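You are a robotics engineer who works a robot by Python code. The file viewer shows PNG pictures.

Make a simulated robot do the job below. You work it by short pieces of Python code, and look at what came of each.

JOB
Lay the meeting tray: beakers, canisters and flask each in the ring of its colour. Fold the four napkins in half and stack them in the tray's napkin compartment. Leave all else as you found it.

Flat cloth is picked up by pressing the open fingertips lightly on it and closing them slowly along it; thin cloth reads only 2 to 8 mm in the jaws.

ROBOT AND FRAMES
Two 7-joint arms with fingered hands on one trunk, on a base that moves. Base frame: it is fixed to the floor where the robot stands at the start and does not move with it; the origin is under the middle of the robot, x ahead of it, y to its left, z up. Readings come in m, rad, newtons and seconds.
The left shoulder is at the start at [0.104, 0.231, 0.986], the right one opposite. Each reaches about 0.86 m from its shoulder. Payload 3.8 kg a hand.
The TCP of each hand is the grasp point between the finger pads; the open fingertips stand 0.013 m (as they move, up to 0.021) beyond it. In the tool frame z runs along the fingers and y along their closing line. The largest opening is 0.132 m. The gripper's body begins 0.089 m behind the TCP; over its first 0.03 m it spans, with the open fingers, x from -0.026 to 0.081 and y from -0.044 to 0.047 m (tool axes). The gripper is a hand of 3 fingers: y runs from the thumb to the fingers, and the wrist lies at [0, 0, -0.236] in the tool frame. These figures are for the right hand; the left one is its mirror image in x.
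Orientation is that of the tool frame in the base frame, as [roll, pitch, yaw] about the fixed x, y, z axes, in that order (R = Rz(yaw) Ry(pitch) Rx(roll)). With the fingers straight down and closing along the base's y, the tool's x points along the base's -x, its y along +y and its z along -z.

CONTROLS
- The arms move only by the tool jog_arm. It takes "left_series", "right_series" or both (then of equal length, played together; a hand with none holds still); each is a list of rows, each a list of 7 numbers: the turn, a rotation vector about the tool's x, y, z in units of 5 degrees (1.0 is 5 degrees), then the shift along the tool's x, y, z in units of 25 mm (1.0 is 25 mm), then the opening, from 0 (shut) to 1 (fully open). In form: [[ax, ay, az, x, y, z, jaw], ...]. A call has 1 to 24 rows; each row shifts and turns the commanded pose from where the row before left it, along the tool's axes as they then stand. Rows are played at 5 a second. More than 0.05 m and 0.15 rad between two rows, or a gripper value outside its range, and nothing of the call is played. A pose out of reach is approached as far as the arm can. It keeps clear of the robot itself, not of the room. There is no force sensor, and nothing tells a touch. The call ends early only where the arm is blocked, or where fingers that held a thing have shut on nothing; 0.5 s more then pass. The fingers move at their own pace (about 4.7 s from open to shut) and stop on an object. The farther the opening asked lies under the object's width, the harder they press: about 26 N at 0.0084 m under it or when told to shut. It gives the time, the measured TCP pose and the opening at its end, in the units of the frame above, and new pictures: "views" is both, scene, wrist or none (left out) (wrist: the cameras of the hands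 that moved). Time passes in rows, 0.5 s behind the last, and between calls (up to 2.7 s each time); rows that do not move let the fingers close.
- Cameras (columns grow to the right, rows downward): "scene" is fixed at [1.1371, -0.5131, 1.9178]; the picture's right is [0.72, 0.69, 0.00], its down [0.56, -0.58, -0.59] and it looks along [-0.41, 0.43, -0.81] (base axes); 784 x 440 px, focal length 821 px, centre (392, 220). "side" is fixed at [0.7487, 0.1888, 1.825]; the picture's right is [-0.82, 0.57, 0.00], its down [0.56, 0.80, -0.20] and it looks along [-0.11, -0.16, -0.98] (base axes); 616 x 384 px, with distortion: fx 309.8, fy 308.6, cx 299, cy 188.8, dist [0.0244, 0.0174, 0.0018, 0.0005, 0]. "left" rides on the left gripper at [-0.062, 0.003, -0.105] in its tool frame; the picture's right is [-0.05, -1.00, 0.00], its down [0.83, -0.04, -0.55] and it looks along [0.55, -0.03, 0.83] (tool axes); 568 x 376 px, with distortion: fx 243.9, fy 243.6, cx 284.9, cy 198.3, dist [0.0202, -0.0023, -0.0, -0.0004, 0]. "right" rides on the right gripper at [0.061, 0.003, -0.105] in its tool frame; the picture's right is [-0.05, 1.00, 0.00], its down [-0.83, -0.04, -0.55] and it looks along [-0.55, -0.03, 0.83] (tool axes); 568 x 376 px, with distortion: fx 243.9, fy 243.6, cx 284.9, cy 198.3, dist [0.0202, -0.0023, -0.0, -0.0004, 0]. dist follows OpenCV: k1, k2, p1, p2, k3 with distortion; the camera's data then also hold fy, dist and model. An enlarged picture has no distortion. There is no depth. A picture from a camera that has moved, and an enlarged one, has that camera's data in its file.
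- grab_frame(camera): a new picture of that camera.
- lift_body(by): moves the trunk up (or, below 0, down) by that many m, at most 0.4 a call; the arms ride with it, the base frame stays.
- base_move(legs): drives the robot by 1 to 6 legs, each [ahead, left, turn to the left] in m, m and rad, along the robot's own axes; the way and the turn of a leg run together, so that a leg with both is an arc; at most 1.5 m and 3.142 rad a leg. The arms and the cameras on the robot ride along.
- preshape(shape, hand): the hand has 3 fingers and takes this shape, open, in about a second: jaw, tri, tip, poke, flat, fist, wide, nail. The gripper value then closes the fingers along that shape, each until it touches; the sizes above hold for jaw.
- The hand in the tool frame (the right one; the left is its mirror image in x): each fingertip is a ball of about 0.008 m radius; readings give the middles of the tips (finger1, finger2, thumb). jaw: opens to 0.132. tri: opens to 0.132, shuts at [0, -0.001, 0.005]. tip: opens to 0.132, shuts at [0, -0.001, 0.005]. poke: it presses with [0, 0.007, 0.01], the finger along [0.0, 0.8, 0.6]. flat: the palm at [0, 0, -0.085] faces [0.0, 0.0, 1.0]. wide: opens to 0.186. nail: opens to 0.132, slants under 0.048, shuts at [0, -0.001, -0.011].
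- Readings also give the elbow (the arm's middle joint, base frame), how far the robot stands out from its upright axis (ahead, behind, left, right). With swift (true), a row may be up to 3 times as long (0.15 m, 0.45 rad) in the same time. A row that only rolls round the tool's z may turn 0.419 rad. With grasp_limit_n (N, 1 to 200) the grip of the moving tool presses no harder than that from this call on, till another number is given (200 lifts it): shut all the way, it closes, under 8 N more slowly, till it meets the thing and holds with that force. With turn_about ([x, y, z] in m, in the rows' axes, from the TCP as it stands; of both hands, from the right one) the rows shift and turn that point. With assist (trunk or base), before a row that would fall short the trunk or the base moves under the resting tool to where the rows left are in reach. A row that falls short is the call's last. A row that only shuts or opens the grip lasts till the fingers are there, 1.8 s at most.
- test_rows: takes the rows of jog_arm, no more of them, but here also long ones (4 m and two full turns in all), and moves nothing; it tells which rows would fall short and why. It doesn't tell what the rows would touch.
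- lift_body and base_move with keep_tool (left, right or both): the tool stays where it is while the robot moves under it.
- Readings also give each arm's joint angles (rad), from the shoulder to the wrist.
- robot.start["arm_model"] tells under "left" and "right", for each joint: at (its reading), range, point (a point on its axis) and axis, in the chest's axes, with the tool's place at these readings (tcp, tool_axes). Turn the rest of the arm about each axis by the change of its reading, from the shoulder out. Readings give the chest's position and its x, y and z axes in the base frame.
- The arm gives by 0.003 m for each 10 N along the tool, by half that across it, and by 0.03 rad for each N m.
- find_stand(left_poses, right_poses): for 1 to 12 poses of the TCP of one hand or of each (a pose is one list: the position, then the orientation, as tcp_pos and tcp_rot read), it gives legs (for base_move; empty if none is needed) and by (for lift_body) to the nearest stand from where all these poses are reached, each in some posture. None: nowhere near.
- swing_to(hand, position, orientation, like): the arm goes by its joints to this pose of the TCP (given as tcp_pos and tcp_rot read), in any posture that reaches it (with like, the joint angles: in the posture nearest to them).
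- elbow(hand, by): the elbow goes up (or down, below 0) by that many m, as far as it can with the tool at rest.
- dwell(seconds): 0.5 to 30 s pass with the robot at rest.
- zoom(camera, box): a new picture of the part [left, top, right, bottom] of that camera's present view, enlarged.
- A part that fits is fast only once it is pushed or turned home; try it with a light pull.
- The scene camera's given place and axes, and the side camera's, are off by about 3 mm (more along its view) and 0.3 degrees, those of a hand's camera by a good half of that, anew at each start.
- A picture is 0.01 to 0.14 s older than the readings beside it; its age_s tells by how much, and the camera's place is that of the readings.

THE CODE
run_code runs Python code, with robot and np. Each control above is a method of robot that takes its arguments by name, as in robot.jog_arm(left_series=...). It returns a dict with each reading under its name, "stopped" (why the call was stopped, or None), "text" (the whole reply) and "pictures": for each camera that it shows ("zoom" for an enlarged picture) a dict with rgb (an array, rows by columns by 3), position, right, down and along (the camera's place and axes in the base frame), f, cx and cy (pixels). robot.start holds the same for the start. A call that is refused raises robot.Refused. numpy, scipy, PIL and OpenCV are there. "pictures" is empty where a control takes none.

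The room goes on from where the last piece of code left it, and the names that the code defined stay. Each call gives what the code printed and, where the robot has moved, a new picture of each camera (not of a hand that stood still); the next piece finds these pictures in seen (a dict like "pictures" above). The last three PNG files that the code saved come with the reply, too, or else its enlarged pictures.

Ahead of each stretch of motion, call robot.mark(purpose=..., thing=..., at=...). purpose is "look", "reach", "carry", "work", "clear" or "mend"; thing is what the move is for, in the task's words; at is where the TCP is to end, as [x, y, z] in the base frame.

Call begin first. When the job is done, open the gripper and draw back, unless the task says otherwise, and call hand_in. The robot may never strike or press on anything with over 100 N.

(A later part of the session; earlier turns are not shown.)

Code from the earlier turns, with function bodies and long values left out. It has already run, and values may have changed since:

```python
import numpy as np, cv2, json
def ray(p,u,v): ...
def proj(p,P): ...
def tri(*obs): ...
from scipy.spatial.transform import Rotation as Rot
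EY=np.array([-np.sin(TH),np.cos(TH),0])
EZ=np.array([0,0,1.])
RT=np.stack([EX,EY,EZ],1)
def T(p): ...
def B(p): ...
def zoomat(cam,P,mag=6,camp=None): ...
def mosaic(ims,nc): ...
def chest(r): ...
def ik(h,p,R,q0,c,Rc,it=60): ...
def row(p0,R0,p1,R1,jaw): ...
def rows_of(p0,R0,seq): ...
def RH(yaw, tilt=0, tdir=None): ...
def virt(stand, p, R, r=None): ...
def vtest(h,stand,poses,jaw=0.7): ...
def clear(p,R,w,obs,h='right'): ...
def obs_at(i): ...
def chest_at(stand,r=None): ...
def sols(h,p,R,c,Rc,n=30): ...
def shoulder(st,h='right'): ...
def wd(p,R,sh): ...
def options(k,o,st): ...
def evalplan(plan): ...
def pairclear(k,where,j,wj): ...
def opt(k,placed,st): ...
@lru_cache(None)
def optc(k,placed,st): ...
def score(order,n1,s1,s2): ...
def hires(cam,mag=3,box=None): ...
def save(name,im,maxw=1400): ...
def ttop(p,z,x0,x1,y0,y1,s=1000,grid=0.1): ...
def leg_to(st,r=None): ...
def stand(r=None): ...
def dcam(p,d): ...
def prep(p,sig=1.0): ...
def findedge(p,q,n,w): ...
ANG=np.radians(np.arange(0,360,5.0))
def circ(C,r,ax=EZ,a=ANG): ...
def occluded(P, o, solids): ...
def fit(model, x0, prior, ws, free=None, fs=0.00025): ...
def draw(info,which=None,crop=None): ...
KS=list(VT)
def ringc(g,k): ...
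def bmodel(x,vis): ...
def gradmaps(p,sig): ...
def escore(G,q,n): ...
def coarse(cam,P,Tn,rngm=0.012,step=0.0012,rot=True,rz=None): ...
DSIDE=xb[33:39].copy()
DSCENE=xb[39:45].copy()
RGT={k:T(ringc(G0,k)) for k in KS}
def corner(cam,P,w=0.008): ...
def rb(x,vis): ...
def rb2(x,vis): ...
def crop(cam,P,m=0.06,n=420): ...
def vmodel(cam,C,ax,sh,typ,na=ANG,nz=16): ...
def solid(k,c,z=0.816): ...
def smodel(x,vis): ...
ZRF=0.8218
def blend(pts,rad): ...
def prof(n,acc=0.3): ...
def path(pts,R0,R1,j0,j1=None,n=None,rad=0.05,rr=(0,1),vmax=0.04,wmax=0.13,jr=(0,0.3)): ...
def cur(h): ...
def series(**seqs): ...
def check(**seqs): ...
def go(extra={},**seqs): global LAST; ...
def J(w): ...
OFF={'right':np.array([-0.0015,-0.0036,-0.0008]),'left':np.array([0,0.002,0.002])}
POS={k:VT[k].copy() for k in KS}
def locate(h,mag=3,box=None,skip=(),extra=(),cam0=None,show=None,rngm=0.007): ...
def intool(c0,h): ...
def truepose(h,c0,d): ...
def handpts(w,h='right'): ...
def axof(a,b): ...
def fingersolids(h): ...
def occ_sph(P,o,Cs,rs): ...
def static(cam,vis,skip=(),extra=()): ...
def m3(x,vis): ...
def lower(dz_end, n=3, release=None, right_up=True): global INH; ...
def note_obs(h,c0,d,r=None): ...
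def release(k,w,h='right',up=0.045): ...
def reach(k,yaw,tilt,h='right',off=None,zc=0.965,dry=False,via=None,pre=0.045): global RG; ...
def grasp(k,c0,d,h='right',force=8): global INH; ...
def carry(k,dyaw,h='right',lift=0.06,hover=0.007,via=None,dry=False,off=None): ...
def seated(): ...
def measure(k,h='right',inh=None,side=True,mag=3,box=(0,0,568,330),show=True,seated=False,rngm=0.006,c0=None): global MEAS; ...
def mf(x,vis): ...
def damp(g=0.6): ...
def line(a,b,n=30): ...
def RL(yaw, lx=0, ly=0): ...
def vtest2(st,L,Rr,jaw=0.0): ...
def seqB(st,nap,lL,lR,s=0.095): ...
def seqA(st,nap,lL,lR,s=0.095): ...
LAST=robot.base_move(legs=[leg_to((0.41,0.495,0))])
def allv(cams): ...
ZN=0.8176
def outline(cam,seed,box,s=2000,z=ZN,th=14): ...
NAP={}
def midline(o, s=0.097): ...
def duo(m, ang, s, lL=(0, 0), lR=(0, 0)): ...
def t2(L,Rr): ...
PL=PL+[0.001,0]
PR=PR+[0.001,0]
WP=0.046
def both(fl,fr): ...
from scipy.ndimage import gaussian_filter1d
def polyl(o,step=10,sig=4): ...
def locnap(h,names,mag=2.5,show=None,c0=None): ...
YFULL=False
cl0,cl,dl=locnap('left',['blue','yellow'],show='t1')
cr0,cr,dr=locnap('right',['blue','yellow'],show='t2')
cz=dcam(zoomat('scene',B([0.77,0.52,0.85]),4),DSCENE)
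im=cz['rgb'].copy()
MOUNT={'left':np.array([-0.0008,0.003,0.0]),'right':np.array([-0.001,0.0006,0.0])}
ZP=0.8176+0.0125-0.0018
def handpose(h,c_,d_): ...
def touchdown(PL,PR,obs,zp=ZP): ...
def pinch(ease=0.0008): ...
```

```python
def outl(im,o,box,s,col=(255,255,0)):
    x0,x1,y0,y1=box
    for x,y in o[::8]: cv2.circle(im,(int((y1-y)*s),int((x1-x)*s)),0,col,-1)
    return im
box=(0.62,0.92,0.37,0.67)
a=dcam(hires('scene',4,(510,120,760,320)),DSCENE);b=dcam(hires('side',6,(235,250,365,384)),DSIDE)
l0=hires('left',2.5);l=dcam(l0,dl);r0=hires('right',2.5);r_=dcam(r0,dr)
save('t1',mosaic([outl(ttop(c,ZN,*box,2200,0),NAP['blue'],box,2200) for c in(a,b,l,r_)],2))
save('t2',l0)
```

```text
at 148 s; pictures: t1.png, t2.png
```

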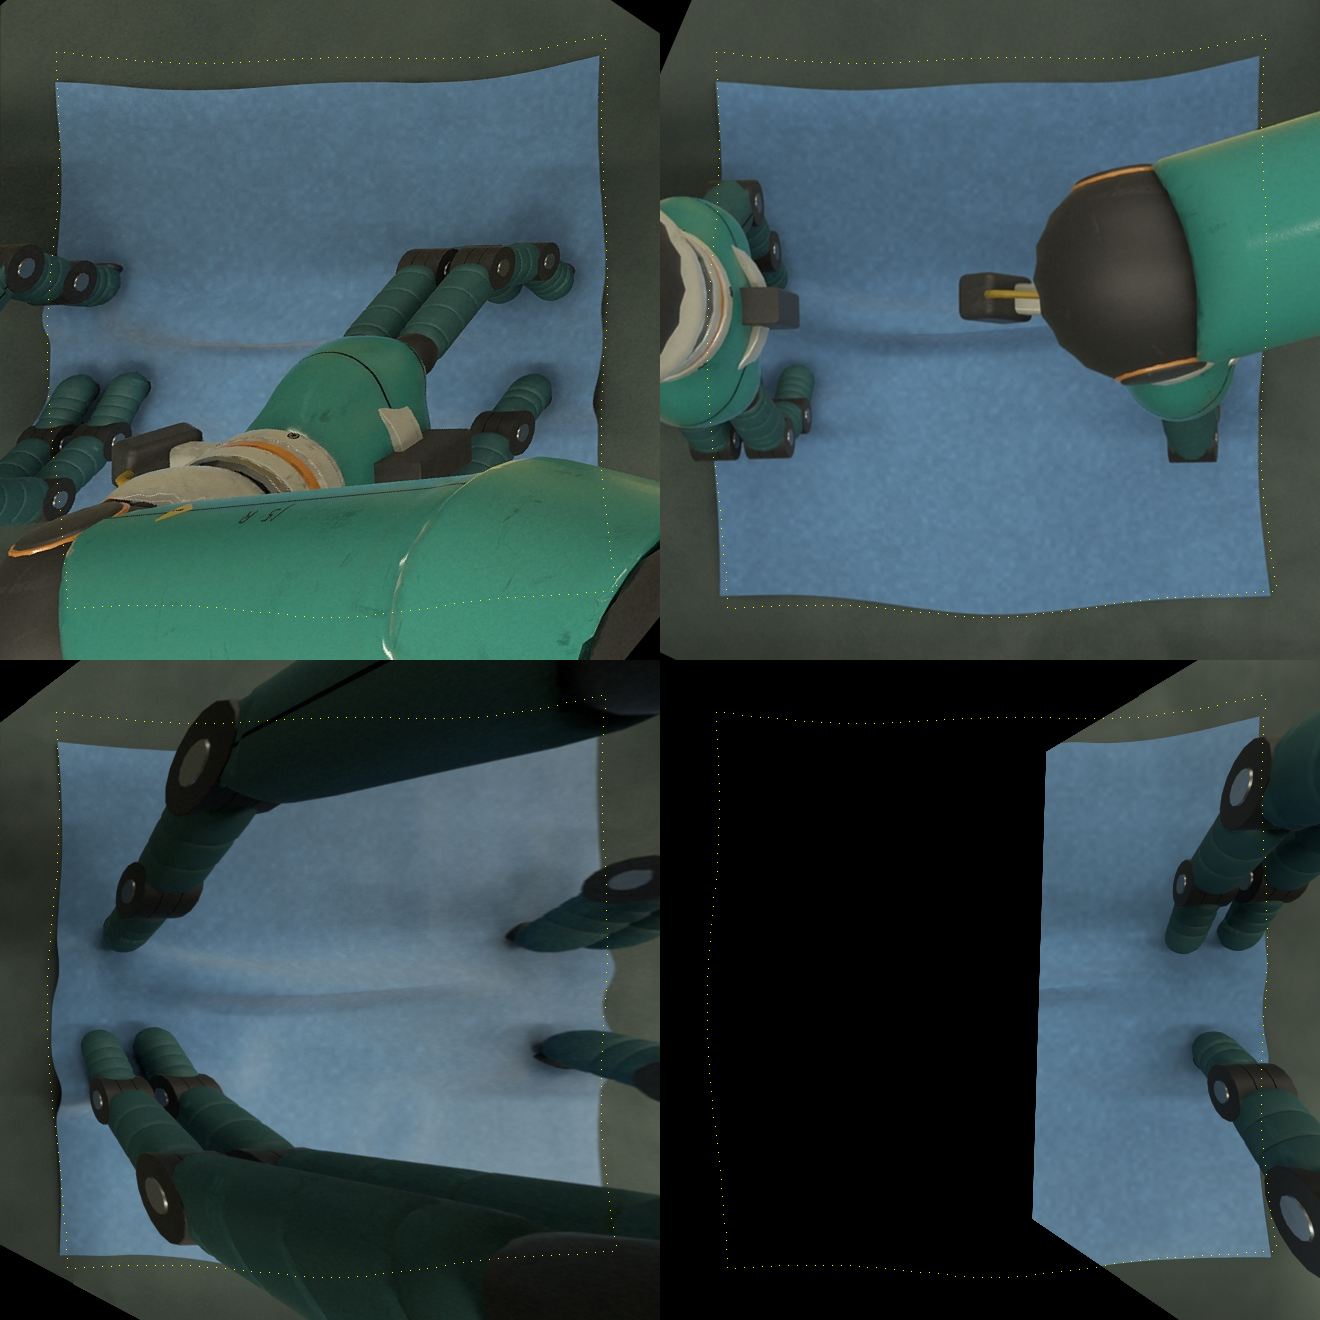

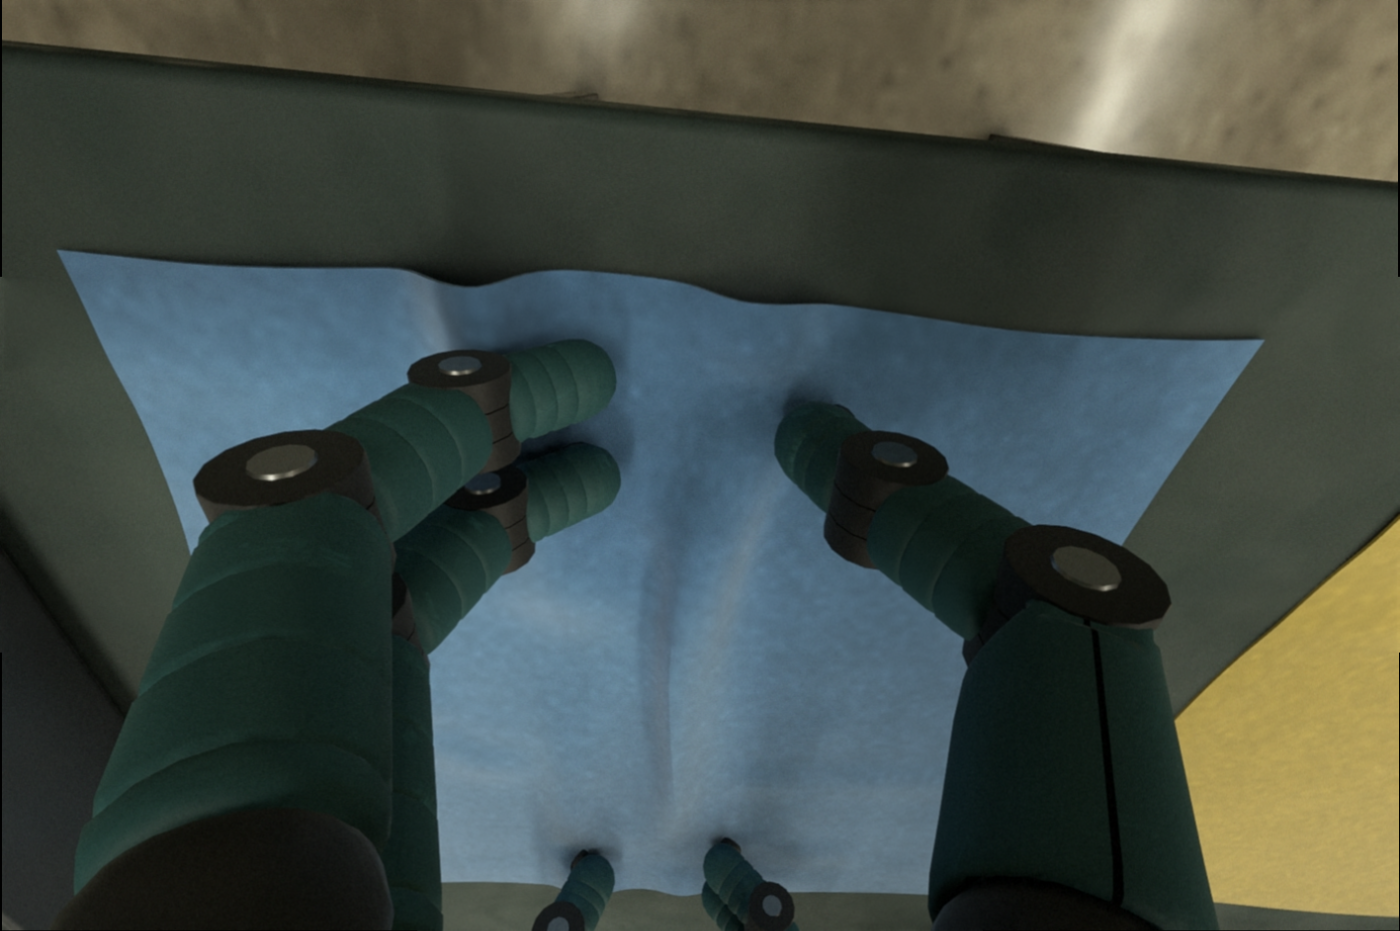

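```python
sq={}
for h in('left','right'):
    p,R=cur(h);q=p-EZ*0.002
    sq[h]=[(q,R,J(LAST[h+'_opening'])),(q,R,0),(q,R,0)]
go(**sq);print(LAST['left_fingertips'],LAST['right_fingertips'],LAST['time_s'])
def look4(box,oldo=None,s=2200):
    a=dcam(hires('scene',4,(510,120,760,320)),DSCENE);b=dcam(hires('side',6,(235,250,365,384)),DSIDE)
    save('t1',mosaic([outl(ttop(c,ZN,*box,s,0),oldo,box,s) for c in(a,b)],2))
look4(box,NAP['blue']);save('t2',hires('left',2.5));save('t3',hires('right',2.5))
```

```text
left 3 rows; at [0.7637 0.6116 0.8304] err mm [-1.7 -0.2  0.1] deg 0.32 open 0.0076 q [2.314, 1.426, -1.883, 2.449, -1.501, 1.169, 1.466] elbow [0.7  0.88 1.18]
right 3 rows; at [0.7649 0.4253 0.8312] err mm [1.1 0.3 0.1] deg 0.11 open 0.0036 q [2.278, 0.705, -1.627, 2.093, 1.723, -1.234, 1.798] elbow [0.81 0.14 1.16]
[[-0.0119, 0.0164, 0.0022], [0.012, 0.0145, 0.0036], [0.0004, 0.0047, -0.0004]] [[0.0121, 0.0097, 0.0041], [-0.0113, 0.0132, 0.0027], [-0.0003, 0.0017, 0.0012]] 151.5
at 152 s; pictures: scene, right, left, side, t1.png, t2.png, t3.png
```

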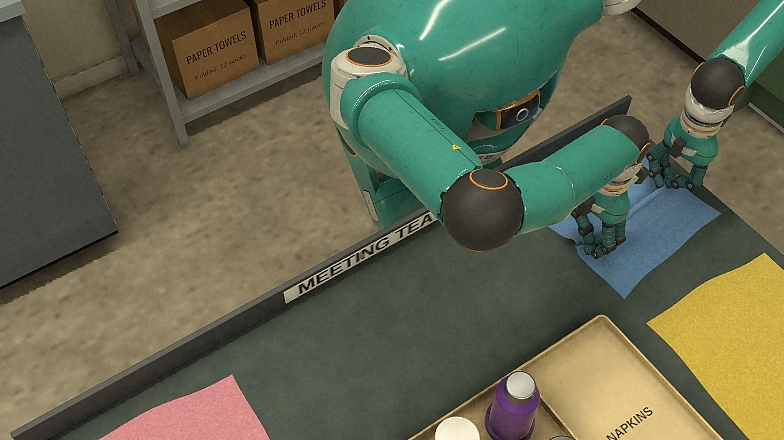

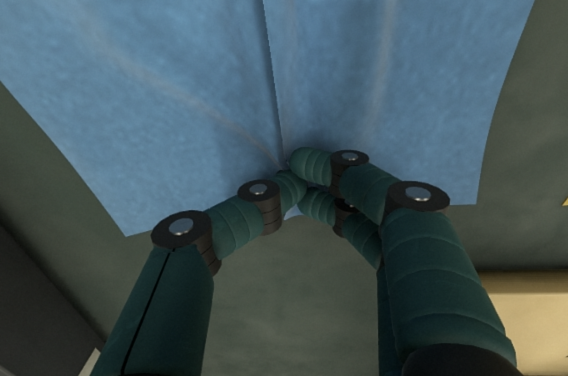

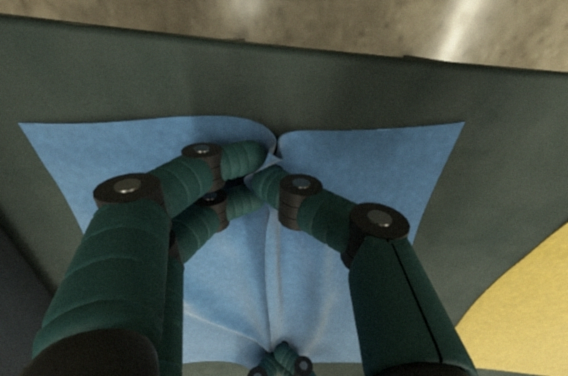

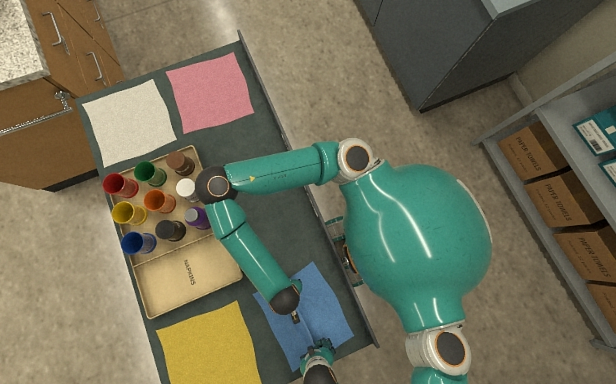

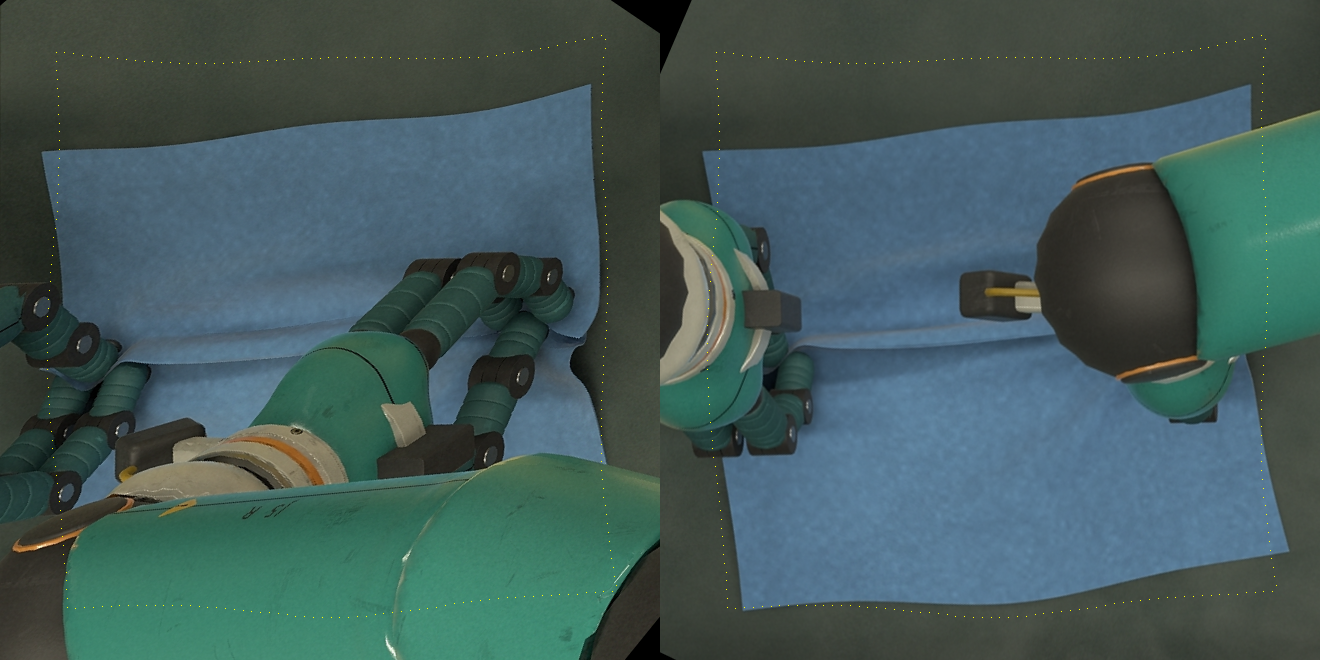

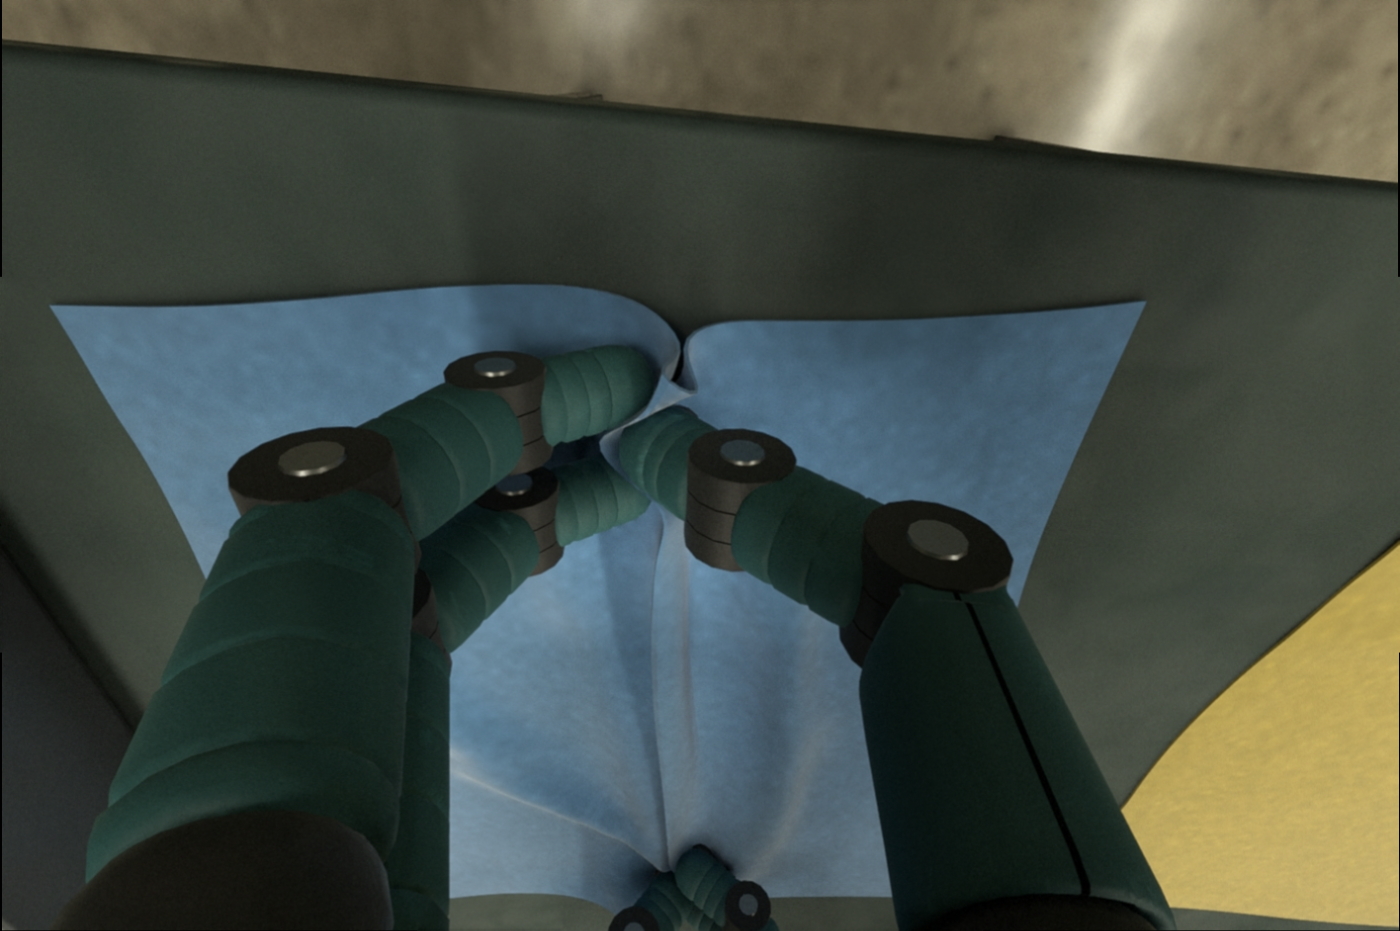

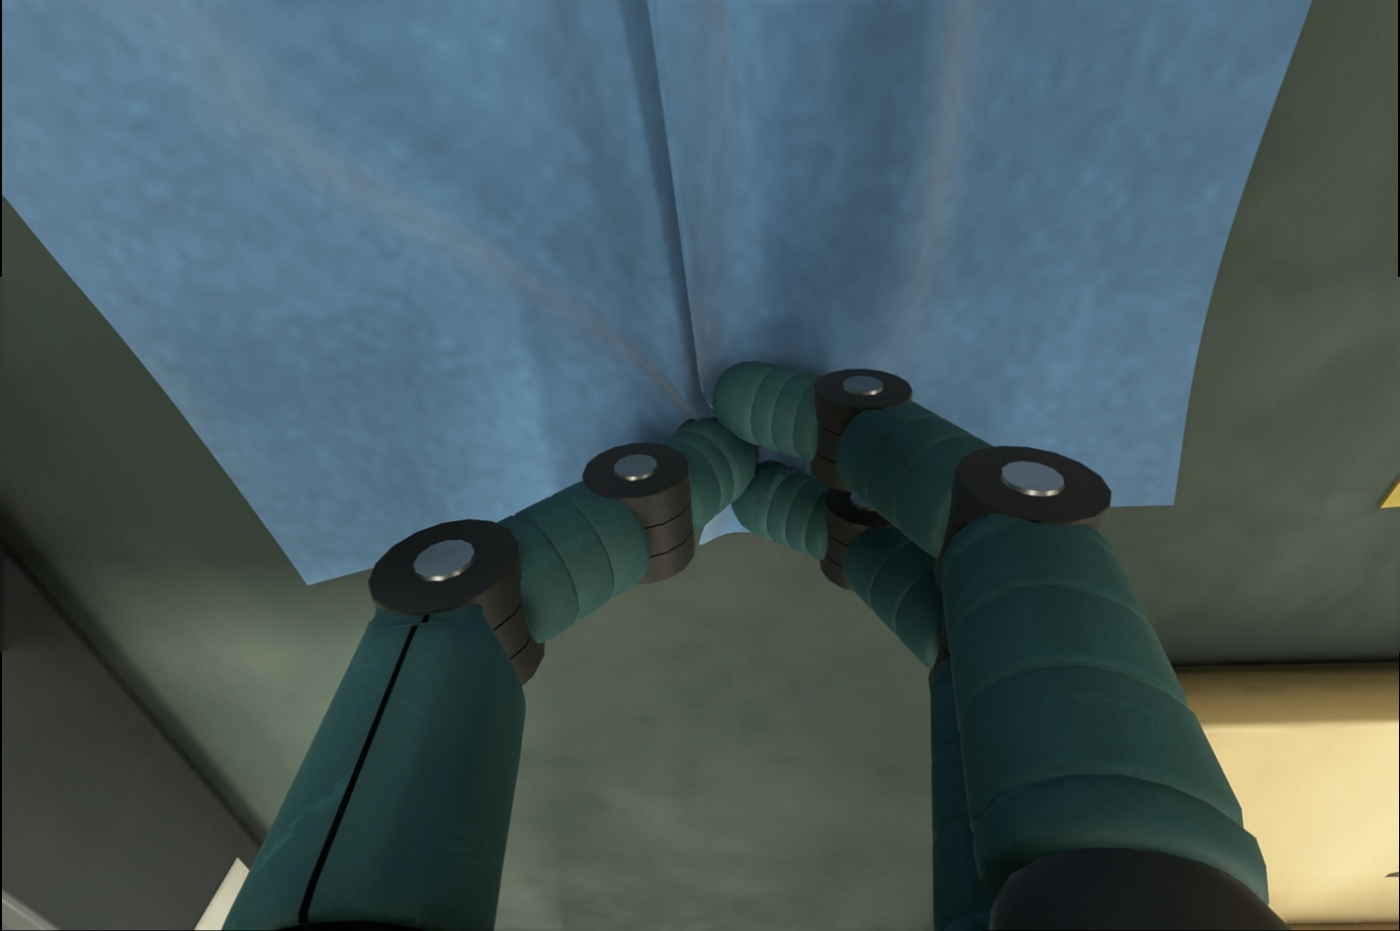

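```python
sq={}
for h in('left','right'):
    p,R=cur(h);sq[h]=path([p,p+EZ*0.155],R,R,0,n=10)
print(check(**sq))
robot.mark(purpose='work',thing='blue napkin',at=sq['right'][-1][0].tolist())
go(**sq);print(LAST['left_fingertips'],LAST['right_fingertips'])
save('t1',zoomat('scene',B([0.77,0.52,0.92]),3));save('t2',hires('left',2));save('t3',hires('right',2))
```

```text
every row is in reach
left 10 rows; at [0.7647 0.6124 0.9832] err mm [ 1.   0.8 -2.2] deg 0.24 open 0.006 q [2.623, 1.525, -1.676, 2.323, -1.038, 1.497, 1.311] elbow [0.65 0.89 1.23]
right 10 rows; at [0.765  0.4254 0.9847] err mm [ 0.1  0.1 -1.5] deg 0.16 open 0.0034 q [2.496, 0.808, -1.41, 1.983, 2.073, -1.478, 1.667] elbow [0.77 0.13 1.24]
[[-0.0115, 0.0154, 0.0031], [0.012, 0.0145, 0.0036], [0.0004, 0.0047, -0.0004]] [[0.0121, 0.0097, 0.0041], [-0.0113, 0.0132, 0.0027], [-0.0003, 0.0017, 0.0012]]
at 155 s; pictures: scene, right, left, side, t1.png, t2.png, t3.png
```

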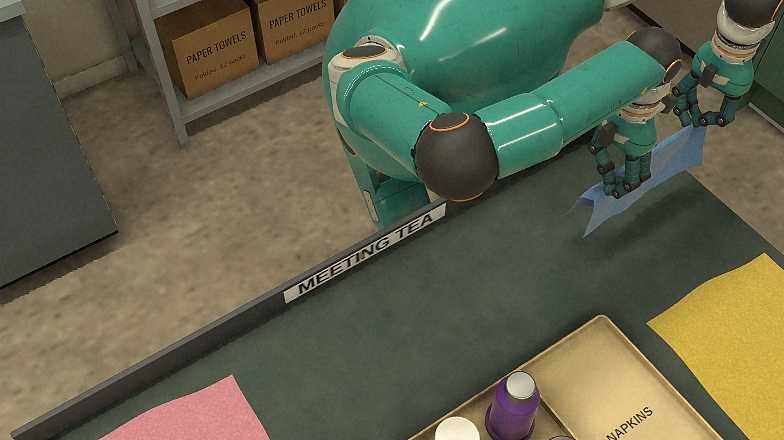

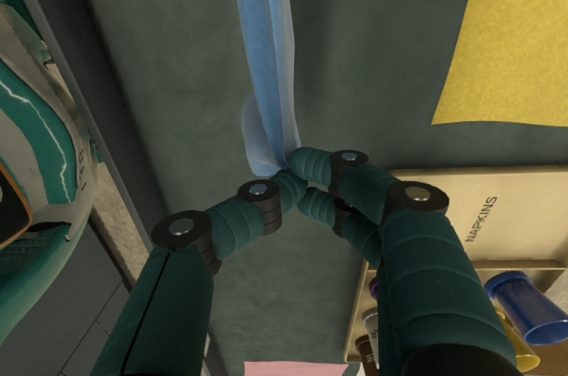

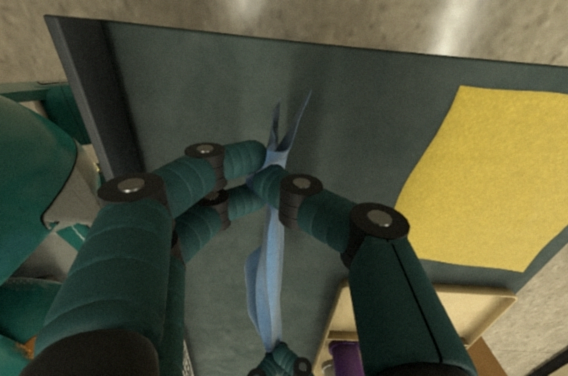

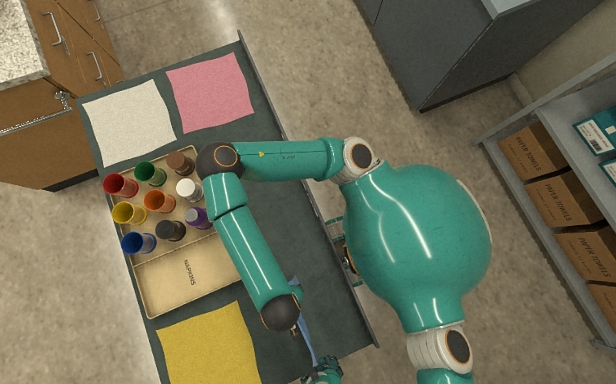

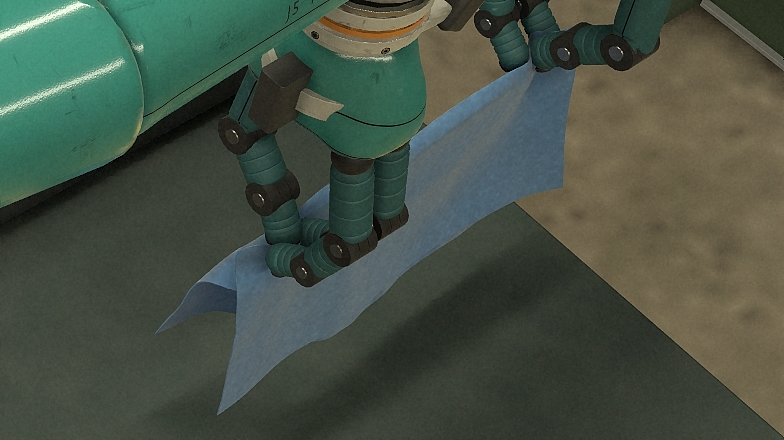

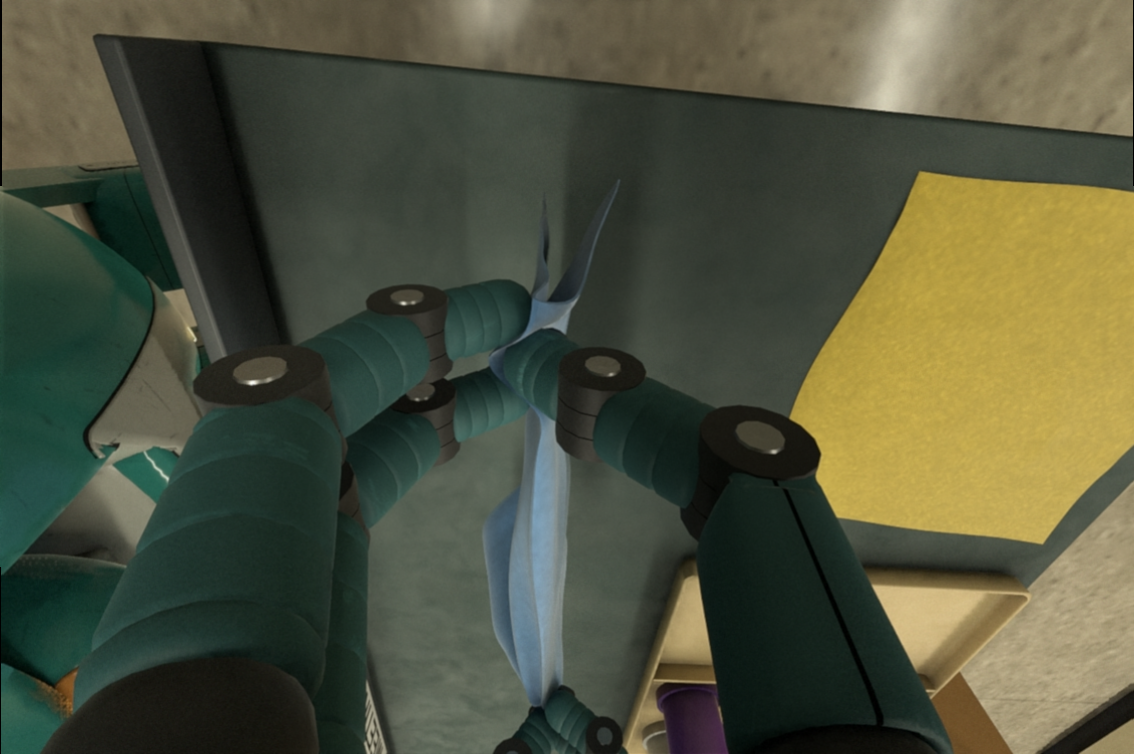

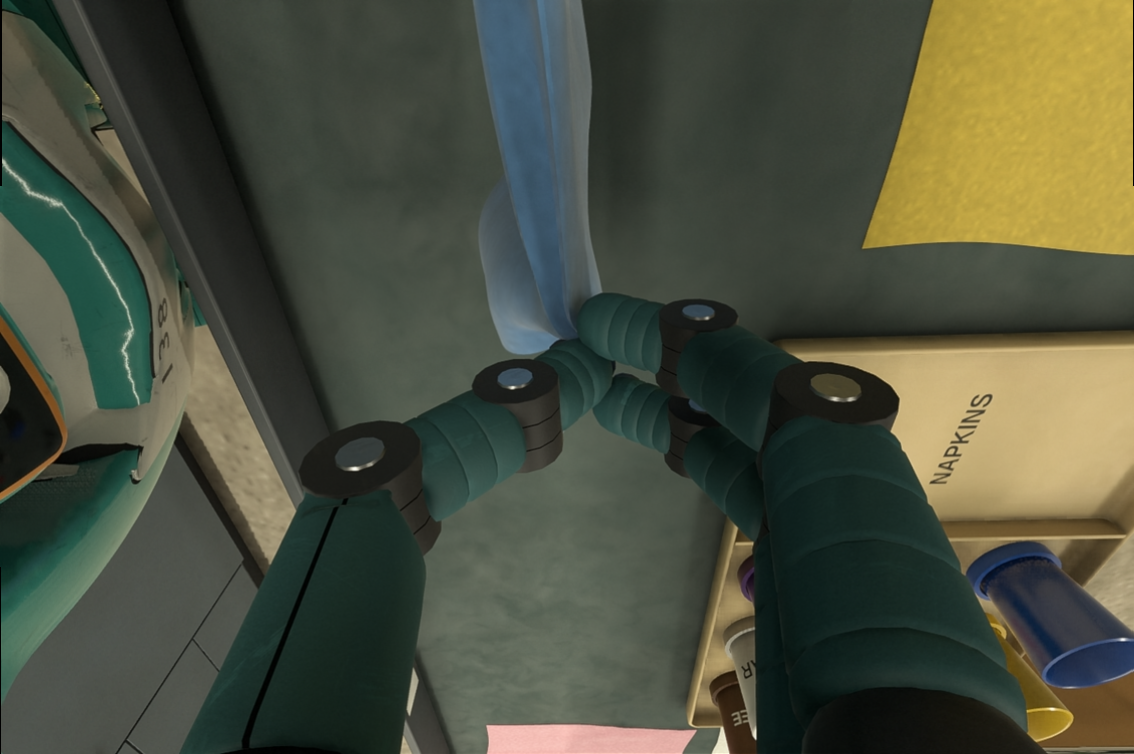

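```python
HLy=hires('left',2);p,R=cur('left');HLy_pose=(p,R)
for nm,uv,xx in(('f1 dip',(405,297),0.0225),('f1 pip',(260,372),0.0245),('th dip',(602,367),0.0105),('th pip',(760,437),0.0125)):
    o,d=ray(HLy,*uv);o=R.T@(o-p);d=R.T@d;print(nm,o+d*(-xx-o[0])/d[0]-MOUNT['left'])
def ppoint(h):
    t=np.array(LAST[h+'_fingertips']);return np.array([0,(t[2,1]+t[:2,1].mean())/2,0.008])
def nstate():
    P={h:T(cur(h)[0]+OFF[h]+cur(h)[1]@PP[h]) for h in PP};d=P['left']-P['right']
    return (P['left']+P['right'])/2,np.degrees(np.arctan2(d[1],d[0]))%360,np.linalg.norm(d[:2])/2
PP={h:ppoint(h) for h in('left','right')};print(PP,nstate())
def nposes(m,ang,s,lL,lR,off=None,dy=(0,0),dyaw=0):
    (pl,Rl),(pr,Rr)=duo(m,ang,s,lL,lR);off=off or OFF
    Q=Rot.from_euler('z',dyaw,degrees=True).as_matrix();Rl=Q@Rl;Rr=Q@Rr
    return (pl+EY*dy[0]-Rl@PP['left']-off['left'],Rl),(pr+EY*dy[1]-Rr@PP['right']-off['right'],Rr)
LL=np.array([-12.,15]);LR=np.array([-15.,15])
def ncarry(mend,offend,via=(),n=None,dry=False,name='blue napkin',rr=(0,0.9)):
    m0,a0,s=nstate();C=blend([m0]+list(via)+[mend],0.08);L=np.r_[0,np.cumsum(np.linalg.norm(np.diff(C,axis=0),axis=1))]
    E={h:x[1].T@cur(h)[1] for h,x in zip(('left','right'),nposes(m0,a0,s,(0,0),(0,0)))};E={h:Rot.from_matrix(e).as_rotvec() for h,e in E.items()}
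    sl=[];sr=[];n=n or 20
    for t in prof(n,0.4):
        m=np.array([np.interp(t*L[-1],L,C[:,i]) for i in range(3)]);u=np.clip((t-rr[0])/(rr[1]-rr[0]),0,1);u=0.6*u+0.4*u*u*(3-2*u)
        off={h:OFF[h]*(1-t)+offend[h]*t for h in OFF}
        a,b=nposes(m,a0+(180-a0)*u,s,LL*t,LR*t,off)
        sl.append((a[0],a[1]@Rot.from_rotvec(E['left']*(1-t)).as_matrix(),0));sr.append((b[0],b[1]@Rot.from_rotvec(E['right']*(1-t)).as_matrix(),0))
    tail=[nposes([1.035,y,z],180,s,LL,LR,offend) for y,z in((0.24,0.90),(0.306,0.835))]
    r=np.array(rows_of(*cur('right'),sr)+rows_of(*cur('left'),sl))
    t=check(left=sl+[x[0]+(0,) for x in tail],right=sr+[x[1]+(0,) for x in tail])
    cl=min((clear(pp+offend[h],RR_,0.01,POS,h) for h,sq in(('left',sl),('right',sr)) for pp,RR_,jj in sq),key=lambda x:x[0])
    print(t,cl,'max step',np.linalg.norm(r[:,3:6],axis=1).max()*0.025,np.radians(np.linalg.norm(r[:,:3],axis=1).max()*5))
    if dry or 'every row' not in t or cl[0]<0.012: return False
    robot.mark(purpose='carry',thing=name,at=tail[-1][1][0].tolist())
    go(left=sl,right=sr);OFF.update(offend);return True
ok=ncarry(np.array([1.035,0.205,0.965]),{'left':B([0.004,0.006,0]),'right':B([0.003,-0.007,-0.001])},via=[np.array([0.96,0.36,0.98])],n=20)
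if ok: save('t2',hires('left',2));save('t3',hires('right',2))
```

```text
f1 dip [-0.0217  0.0309 -0.0143]
f1 pip [-0.0237  0.0413 -0.0469]
th dip [-0.0097 -0.0083 -0.0172]
th pip [-0.0117 -0.0327 -0.0412]
{'left': array([0.    , 0.0098, 0.008 ]), 'right': array([0.    , 0.0066, 0.008 ])} (array([0.7684, 0.5212, 0.9748]), np.float64(96.07251258764656), np.float64(0.09713901528481564))
every row is in reach (np.float64(0.0450510835722253), 'purple') max step 0.03641406918608233 0.14315446675711588
left 20 rows; at [0.9324 0.2105 0.9712] err mm [-0.1 -0.1  1.1] deg 0.24 open 0.0033 q [2.609, 0.319, -1.78, 1.157, -1.002, 1.073, 2.847] elbow [0.77 0.54 1.23]
right 20 rows; at [1.1269 0.2075 0.9748] err mm [-0.  -0.1 -0.3] deg 0.42 open 0.0029 q [2.271, 0.747, -1.564, 0.84, 1.538, -1.574, -1.018] elbow [0.81 0.13 1.16]
at 161 s; pictures: scene, right, left, side, t2.png, t3.png
```

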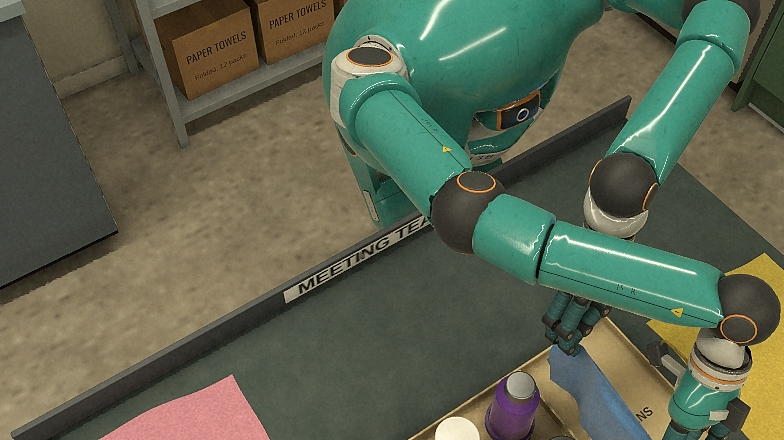

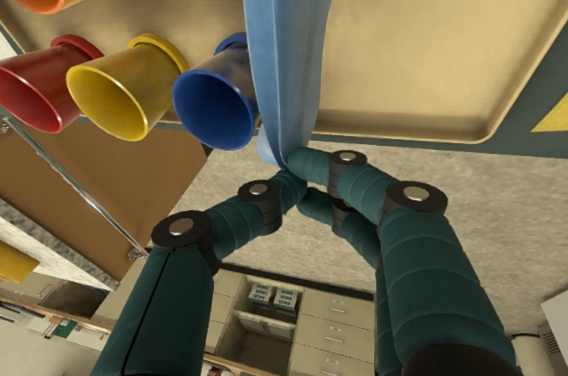

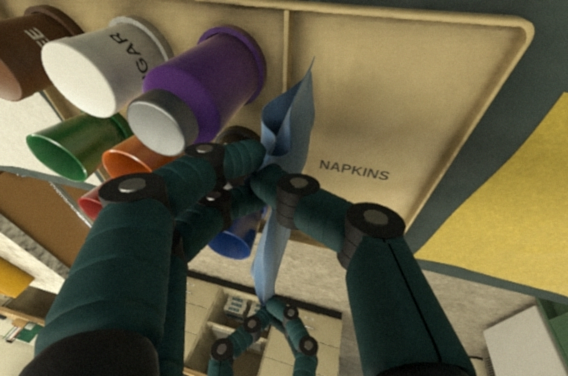

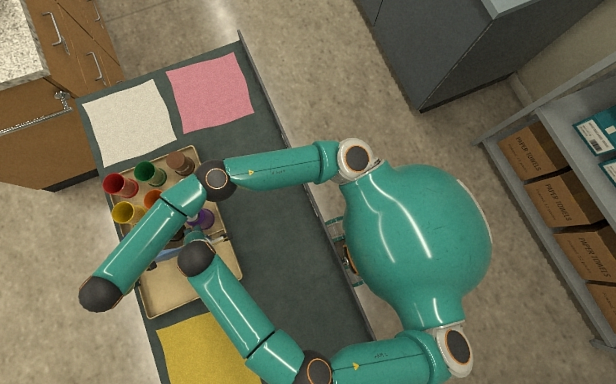

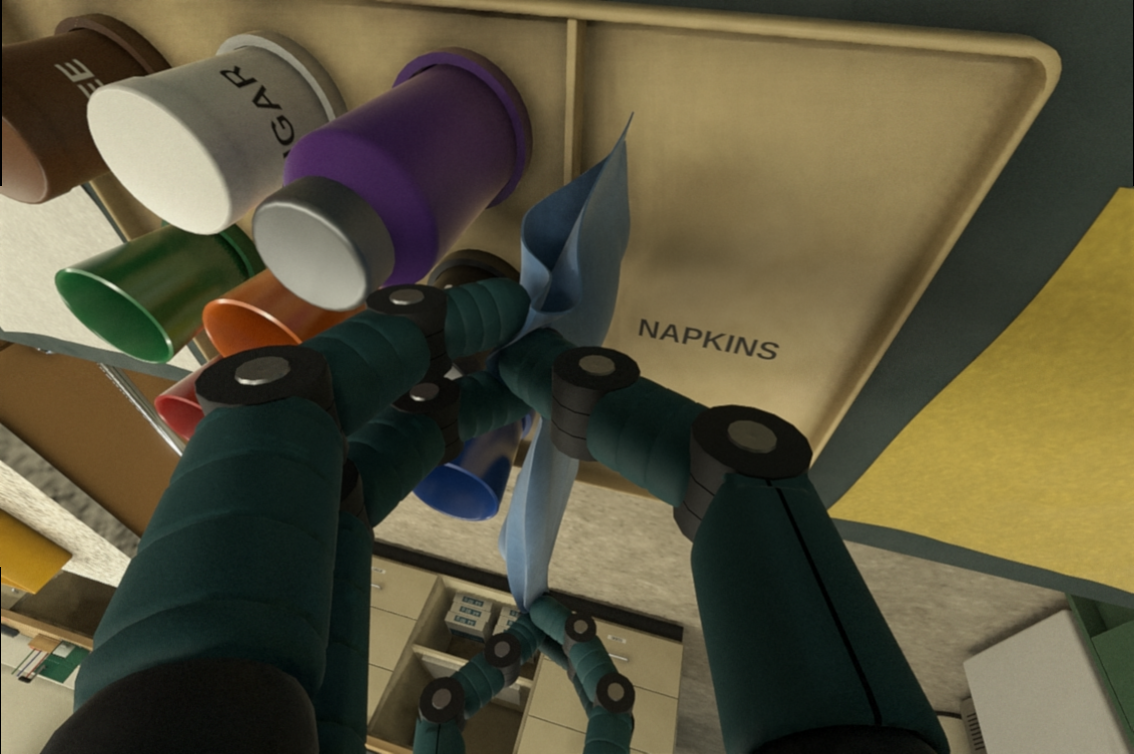

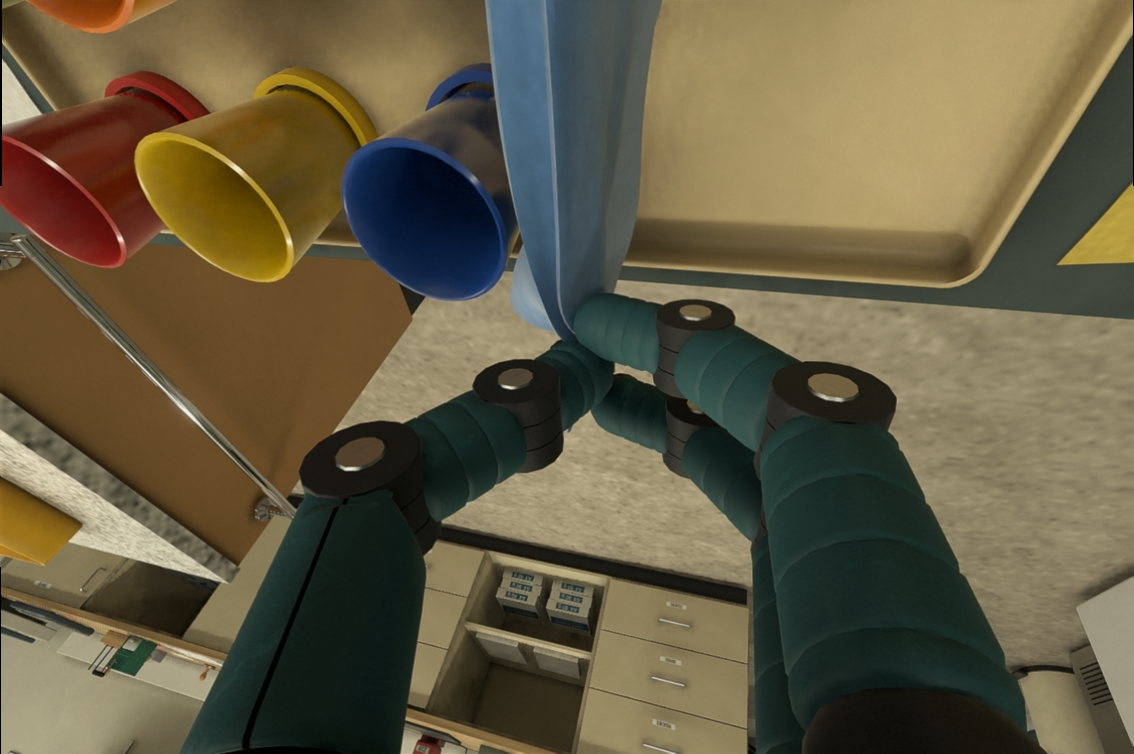

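```python
for k in KS: POS[k]=np.r_[RGT[k][:2],ZRF]
def relocate(show=True):
    out={}
    for h in('left','right'):
        OFF[h]=OFF[h]-cur(h)[1]@MOUNT[h]
        c0,c,d=locate(h,2.5,(0,0,400,300),show='loc_'+h if show else None,rngm=0.008);pt,Rt=handpose(h,c0,d);OFF[h]=pt-cur(h)[0];note_obs(h,c0,d);out[h]=(c0,c,d)
    print('OFF',{h:(T(OFF[h])*1000).round(1) for h in OFF},nstate());return out
LO=relocate()
a=dcam(zoomat('scene',B([0.96,0.2,0.9]),5),DSCENE);save('t1',a)
b=dcam(zoomat('side',B([1.04,0.2,0.88]),4),DSIDE);save('t2',b);save('t3',LO['left'][0])
```

```text
cam left shift(table) mm [5.27 6.49 2.2 ] rot mrad [ 9.6 -8.5  2.8] n 403 med 0.16 in 0.76
cam right shift(table) mm [-0.3  -7.96 -0.36] rot mrad [-5.5 -0.1 -4.4] n 240 med 0.117 in 0.79
OFF {'right': array([ 0.6, -8.2, -0.1]), 'left': array([5.2, 4.6, 3.3])} (array([1.0343, 0.2036, 0.9675]), np.float64(180.0497742379937), np.float64(0.09529680643974962))
at 161 s; pictures: t1.png, t2.png, t3.png
```

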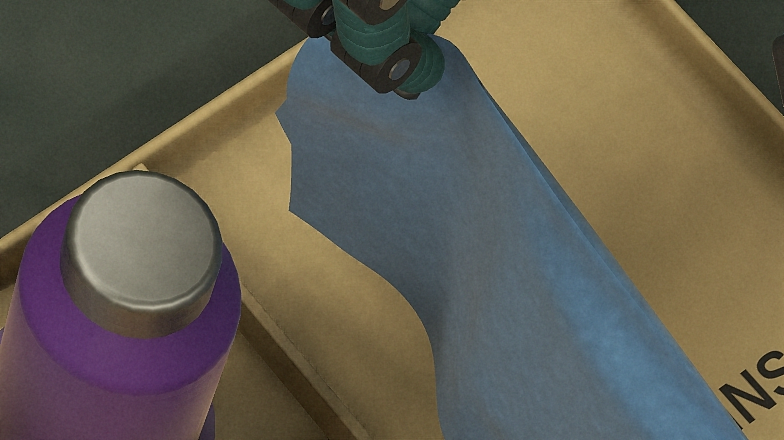

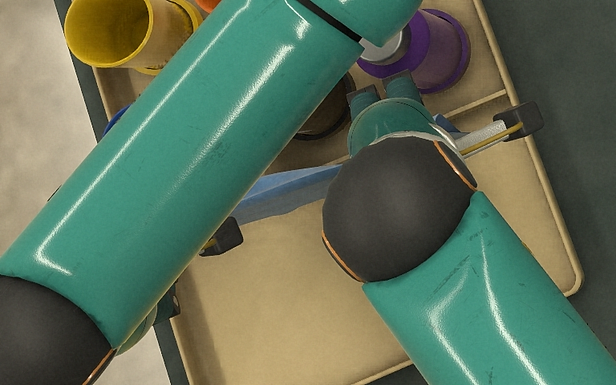

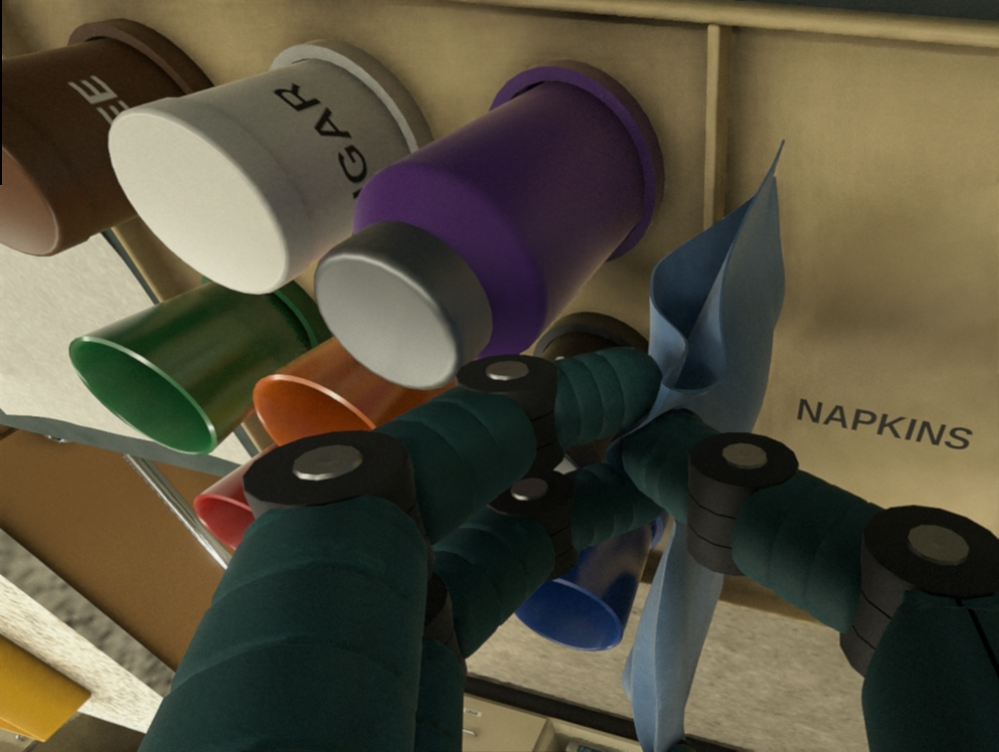

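```python
lc=LO['left'][1]
for u,w in(((783,141),(276,112)),((776,172),(289,210))):
    X,e=tri((lc,*u),(a,*w));print(T(X),e)
def laypath(floor,y0=0.190,L=0.112,yend=0.306,hend=0.014,pw=1.3,n=16,xm=1.035,dy=(0,0),s=None):
    m0,a0,s0=nstate();s=s or s0
    th=np.linspace(0,1,60);pts=[m0,np.array([xm,y0,floor+L+0.008])]
    W=yend-y0
    for u in th[3:]:
        z=(1-u**pw)**(1/pw);pts.append(np.array([xm,y0+W*u,floor+hend+(L-hend)*z]))
    C=np.array(pts);Ls=np.r_[0,np.cumsum(np.linalg.norm(np.diff(C,axis=0),axis=1))]
    E={h:Rot.from_matrix(x[1].T@cur(h)[1]).as_rotvec() for h,x in zip(('left','right'),nposes(m0,a0,s0,LL,LR))}
    sl=[];sr=[]
    for t in prof(n,0.2):
        m=np.array([np.interp(t*Ls[-1],Ls,C[:,i]) for i in range(3)]);w=min(1,t*4)
        a,b=nposes(m,a0+(180-a0)*w,s0+(s-s0)*w,LL,LR,dy=np.array(dy)*t)
        sl.append(a+(0,));sr.append(b+(0,))
    t=check(left=sl,right=sr);cl=min((clear(pp+OFF[h],RR_,0.01,POS,h) for h,sq in(('left',sl),('right',sr)) for pp,RR_,jj in sq),key=lambda x:x[0]);print(t,cl)
    return sl,sr,('every row' in t and cl[0]>0.01)
sl,sr,ok=laypath(0.8218,s=0.097,n=18)
if ok:
    robot.mark(purpose='work',thing='blue napkin',at=sr[-1][0].tolist())
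    go(left=sl,right=sr);print(nstate());save('t2',hires('left',2));save('t3',hires('right',2));save('t1',zoomat('side',B([1.04,0.26,0.83]),3))
```

```text
[0.9091 0.2107 0.8711] [0.0, 0.0]
[0.9263 0.2057 0.8441] [0.0004, 0.0004]
every row is in reach (np.float64(0.028164344760489714), 'purple')
left 18 rows; at [0.933  0.313  0.8379] err mm [1.6 0.1 0.3] deg 0.27 open 0.0032 q [2.501, 0.527, -2.021, 1.604, -1.229, 0.695, 3.012] elbow [0.79 0.62 1.21]
right 18 rows; at [1.1289 0.3105 0.8449] err mm [-0.3  0.7 -0.1] deg 0.25 open 0.0029 q [2.115, 0.466, -1.597, 0.716, 1.475, -1.417, -0.845] elbow [0.82 0.21 1.09]
(array([1.0357, 0.3064, 0.8359]), np.float64(180.17913214229551), np.float64(0.09608373594279801))
at 165 s; pictures: scene, right, left, side, t2.png, t3.png, t1.png
```

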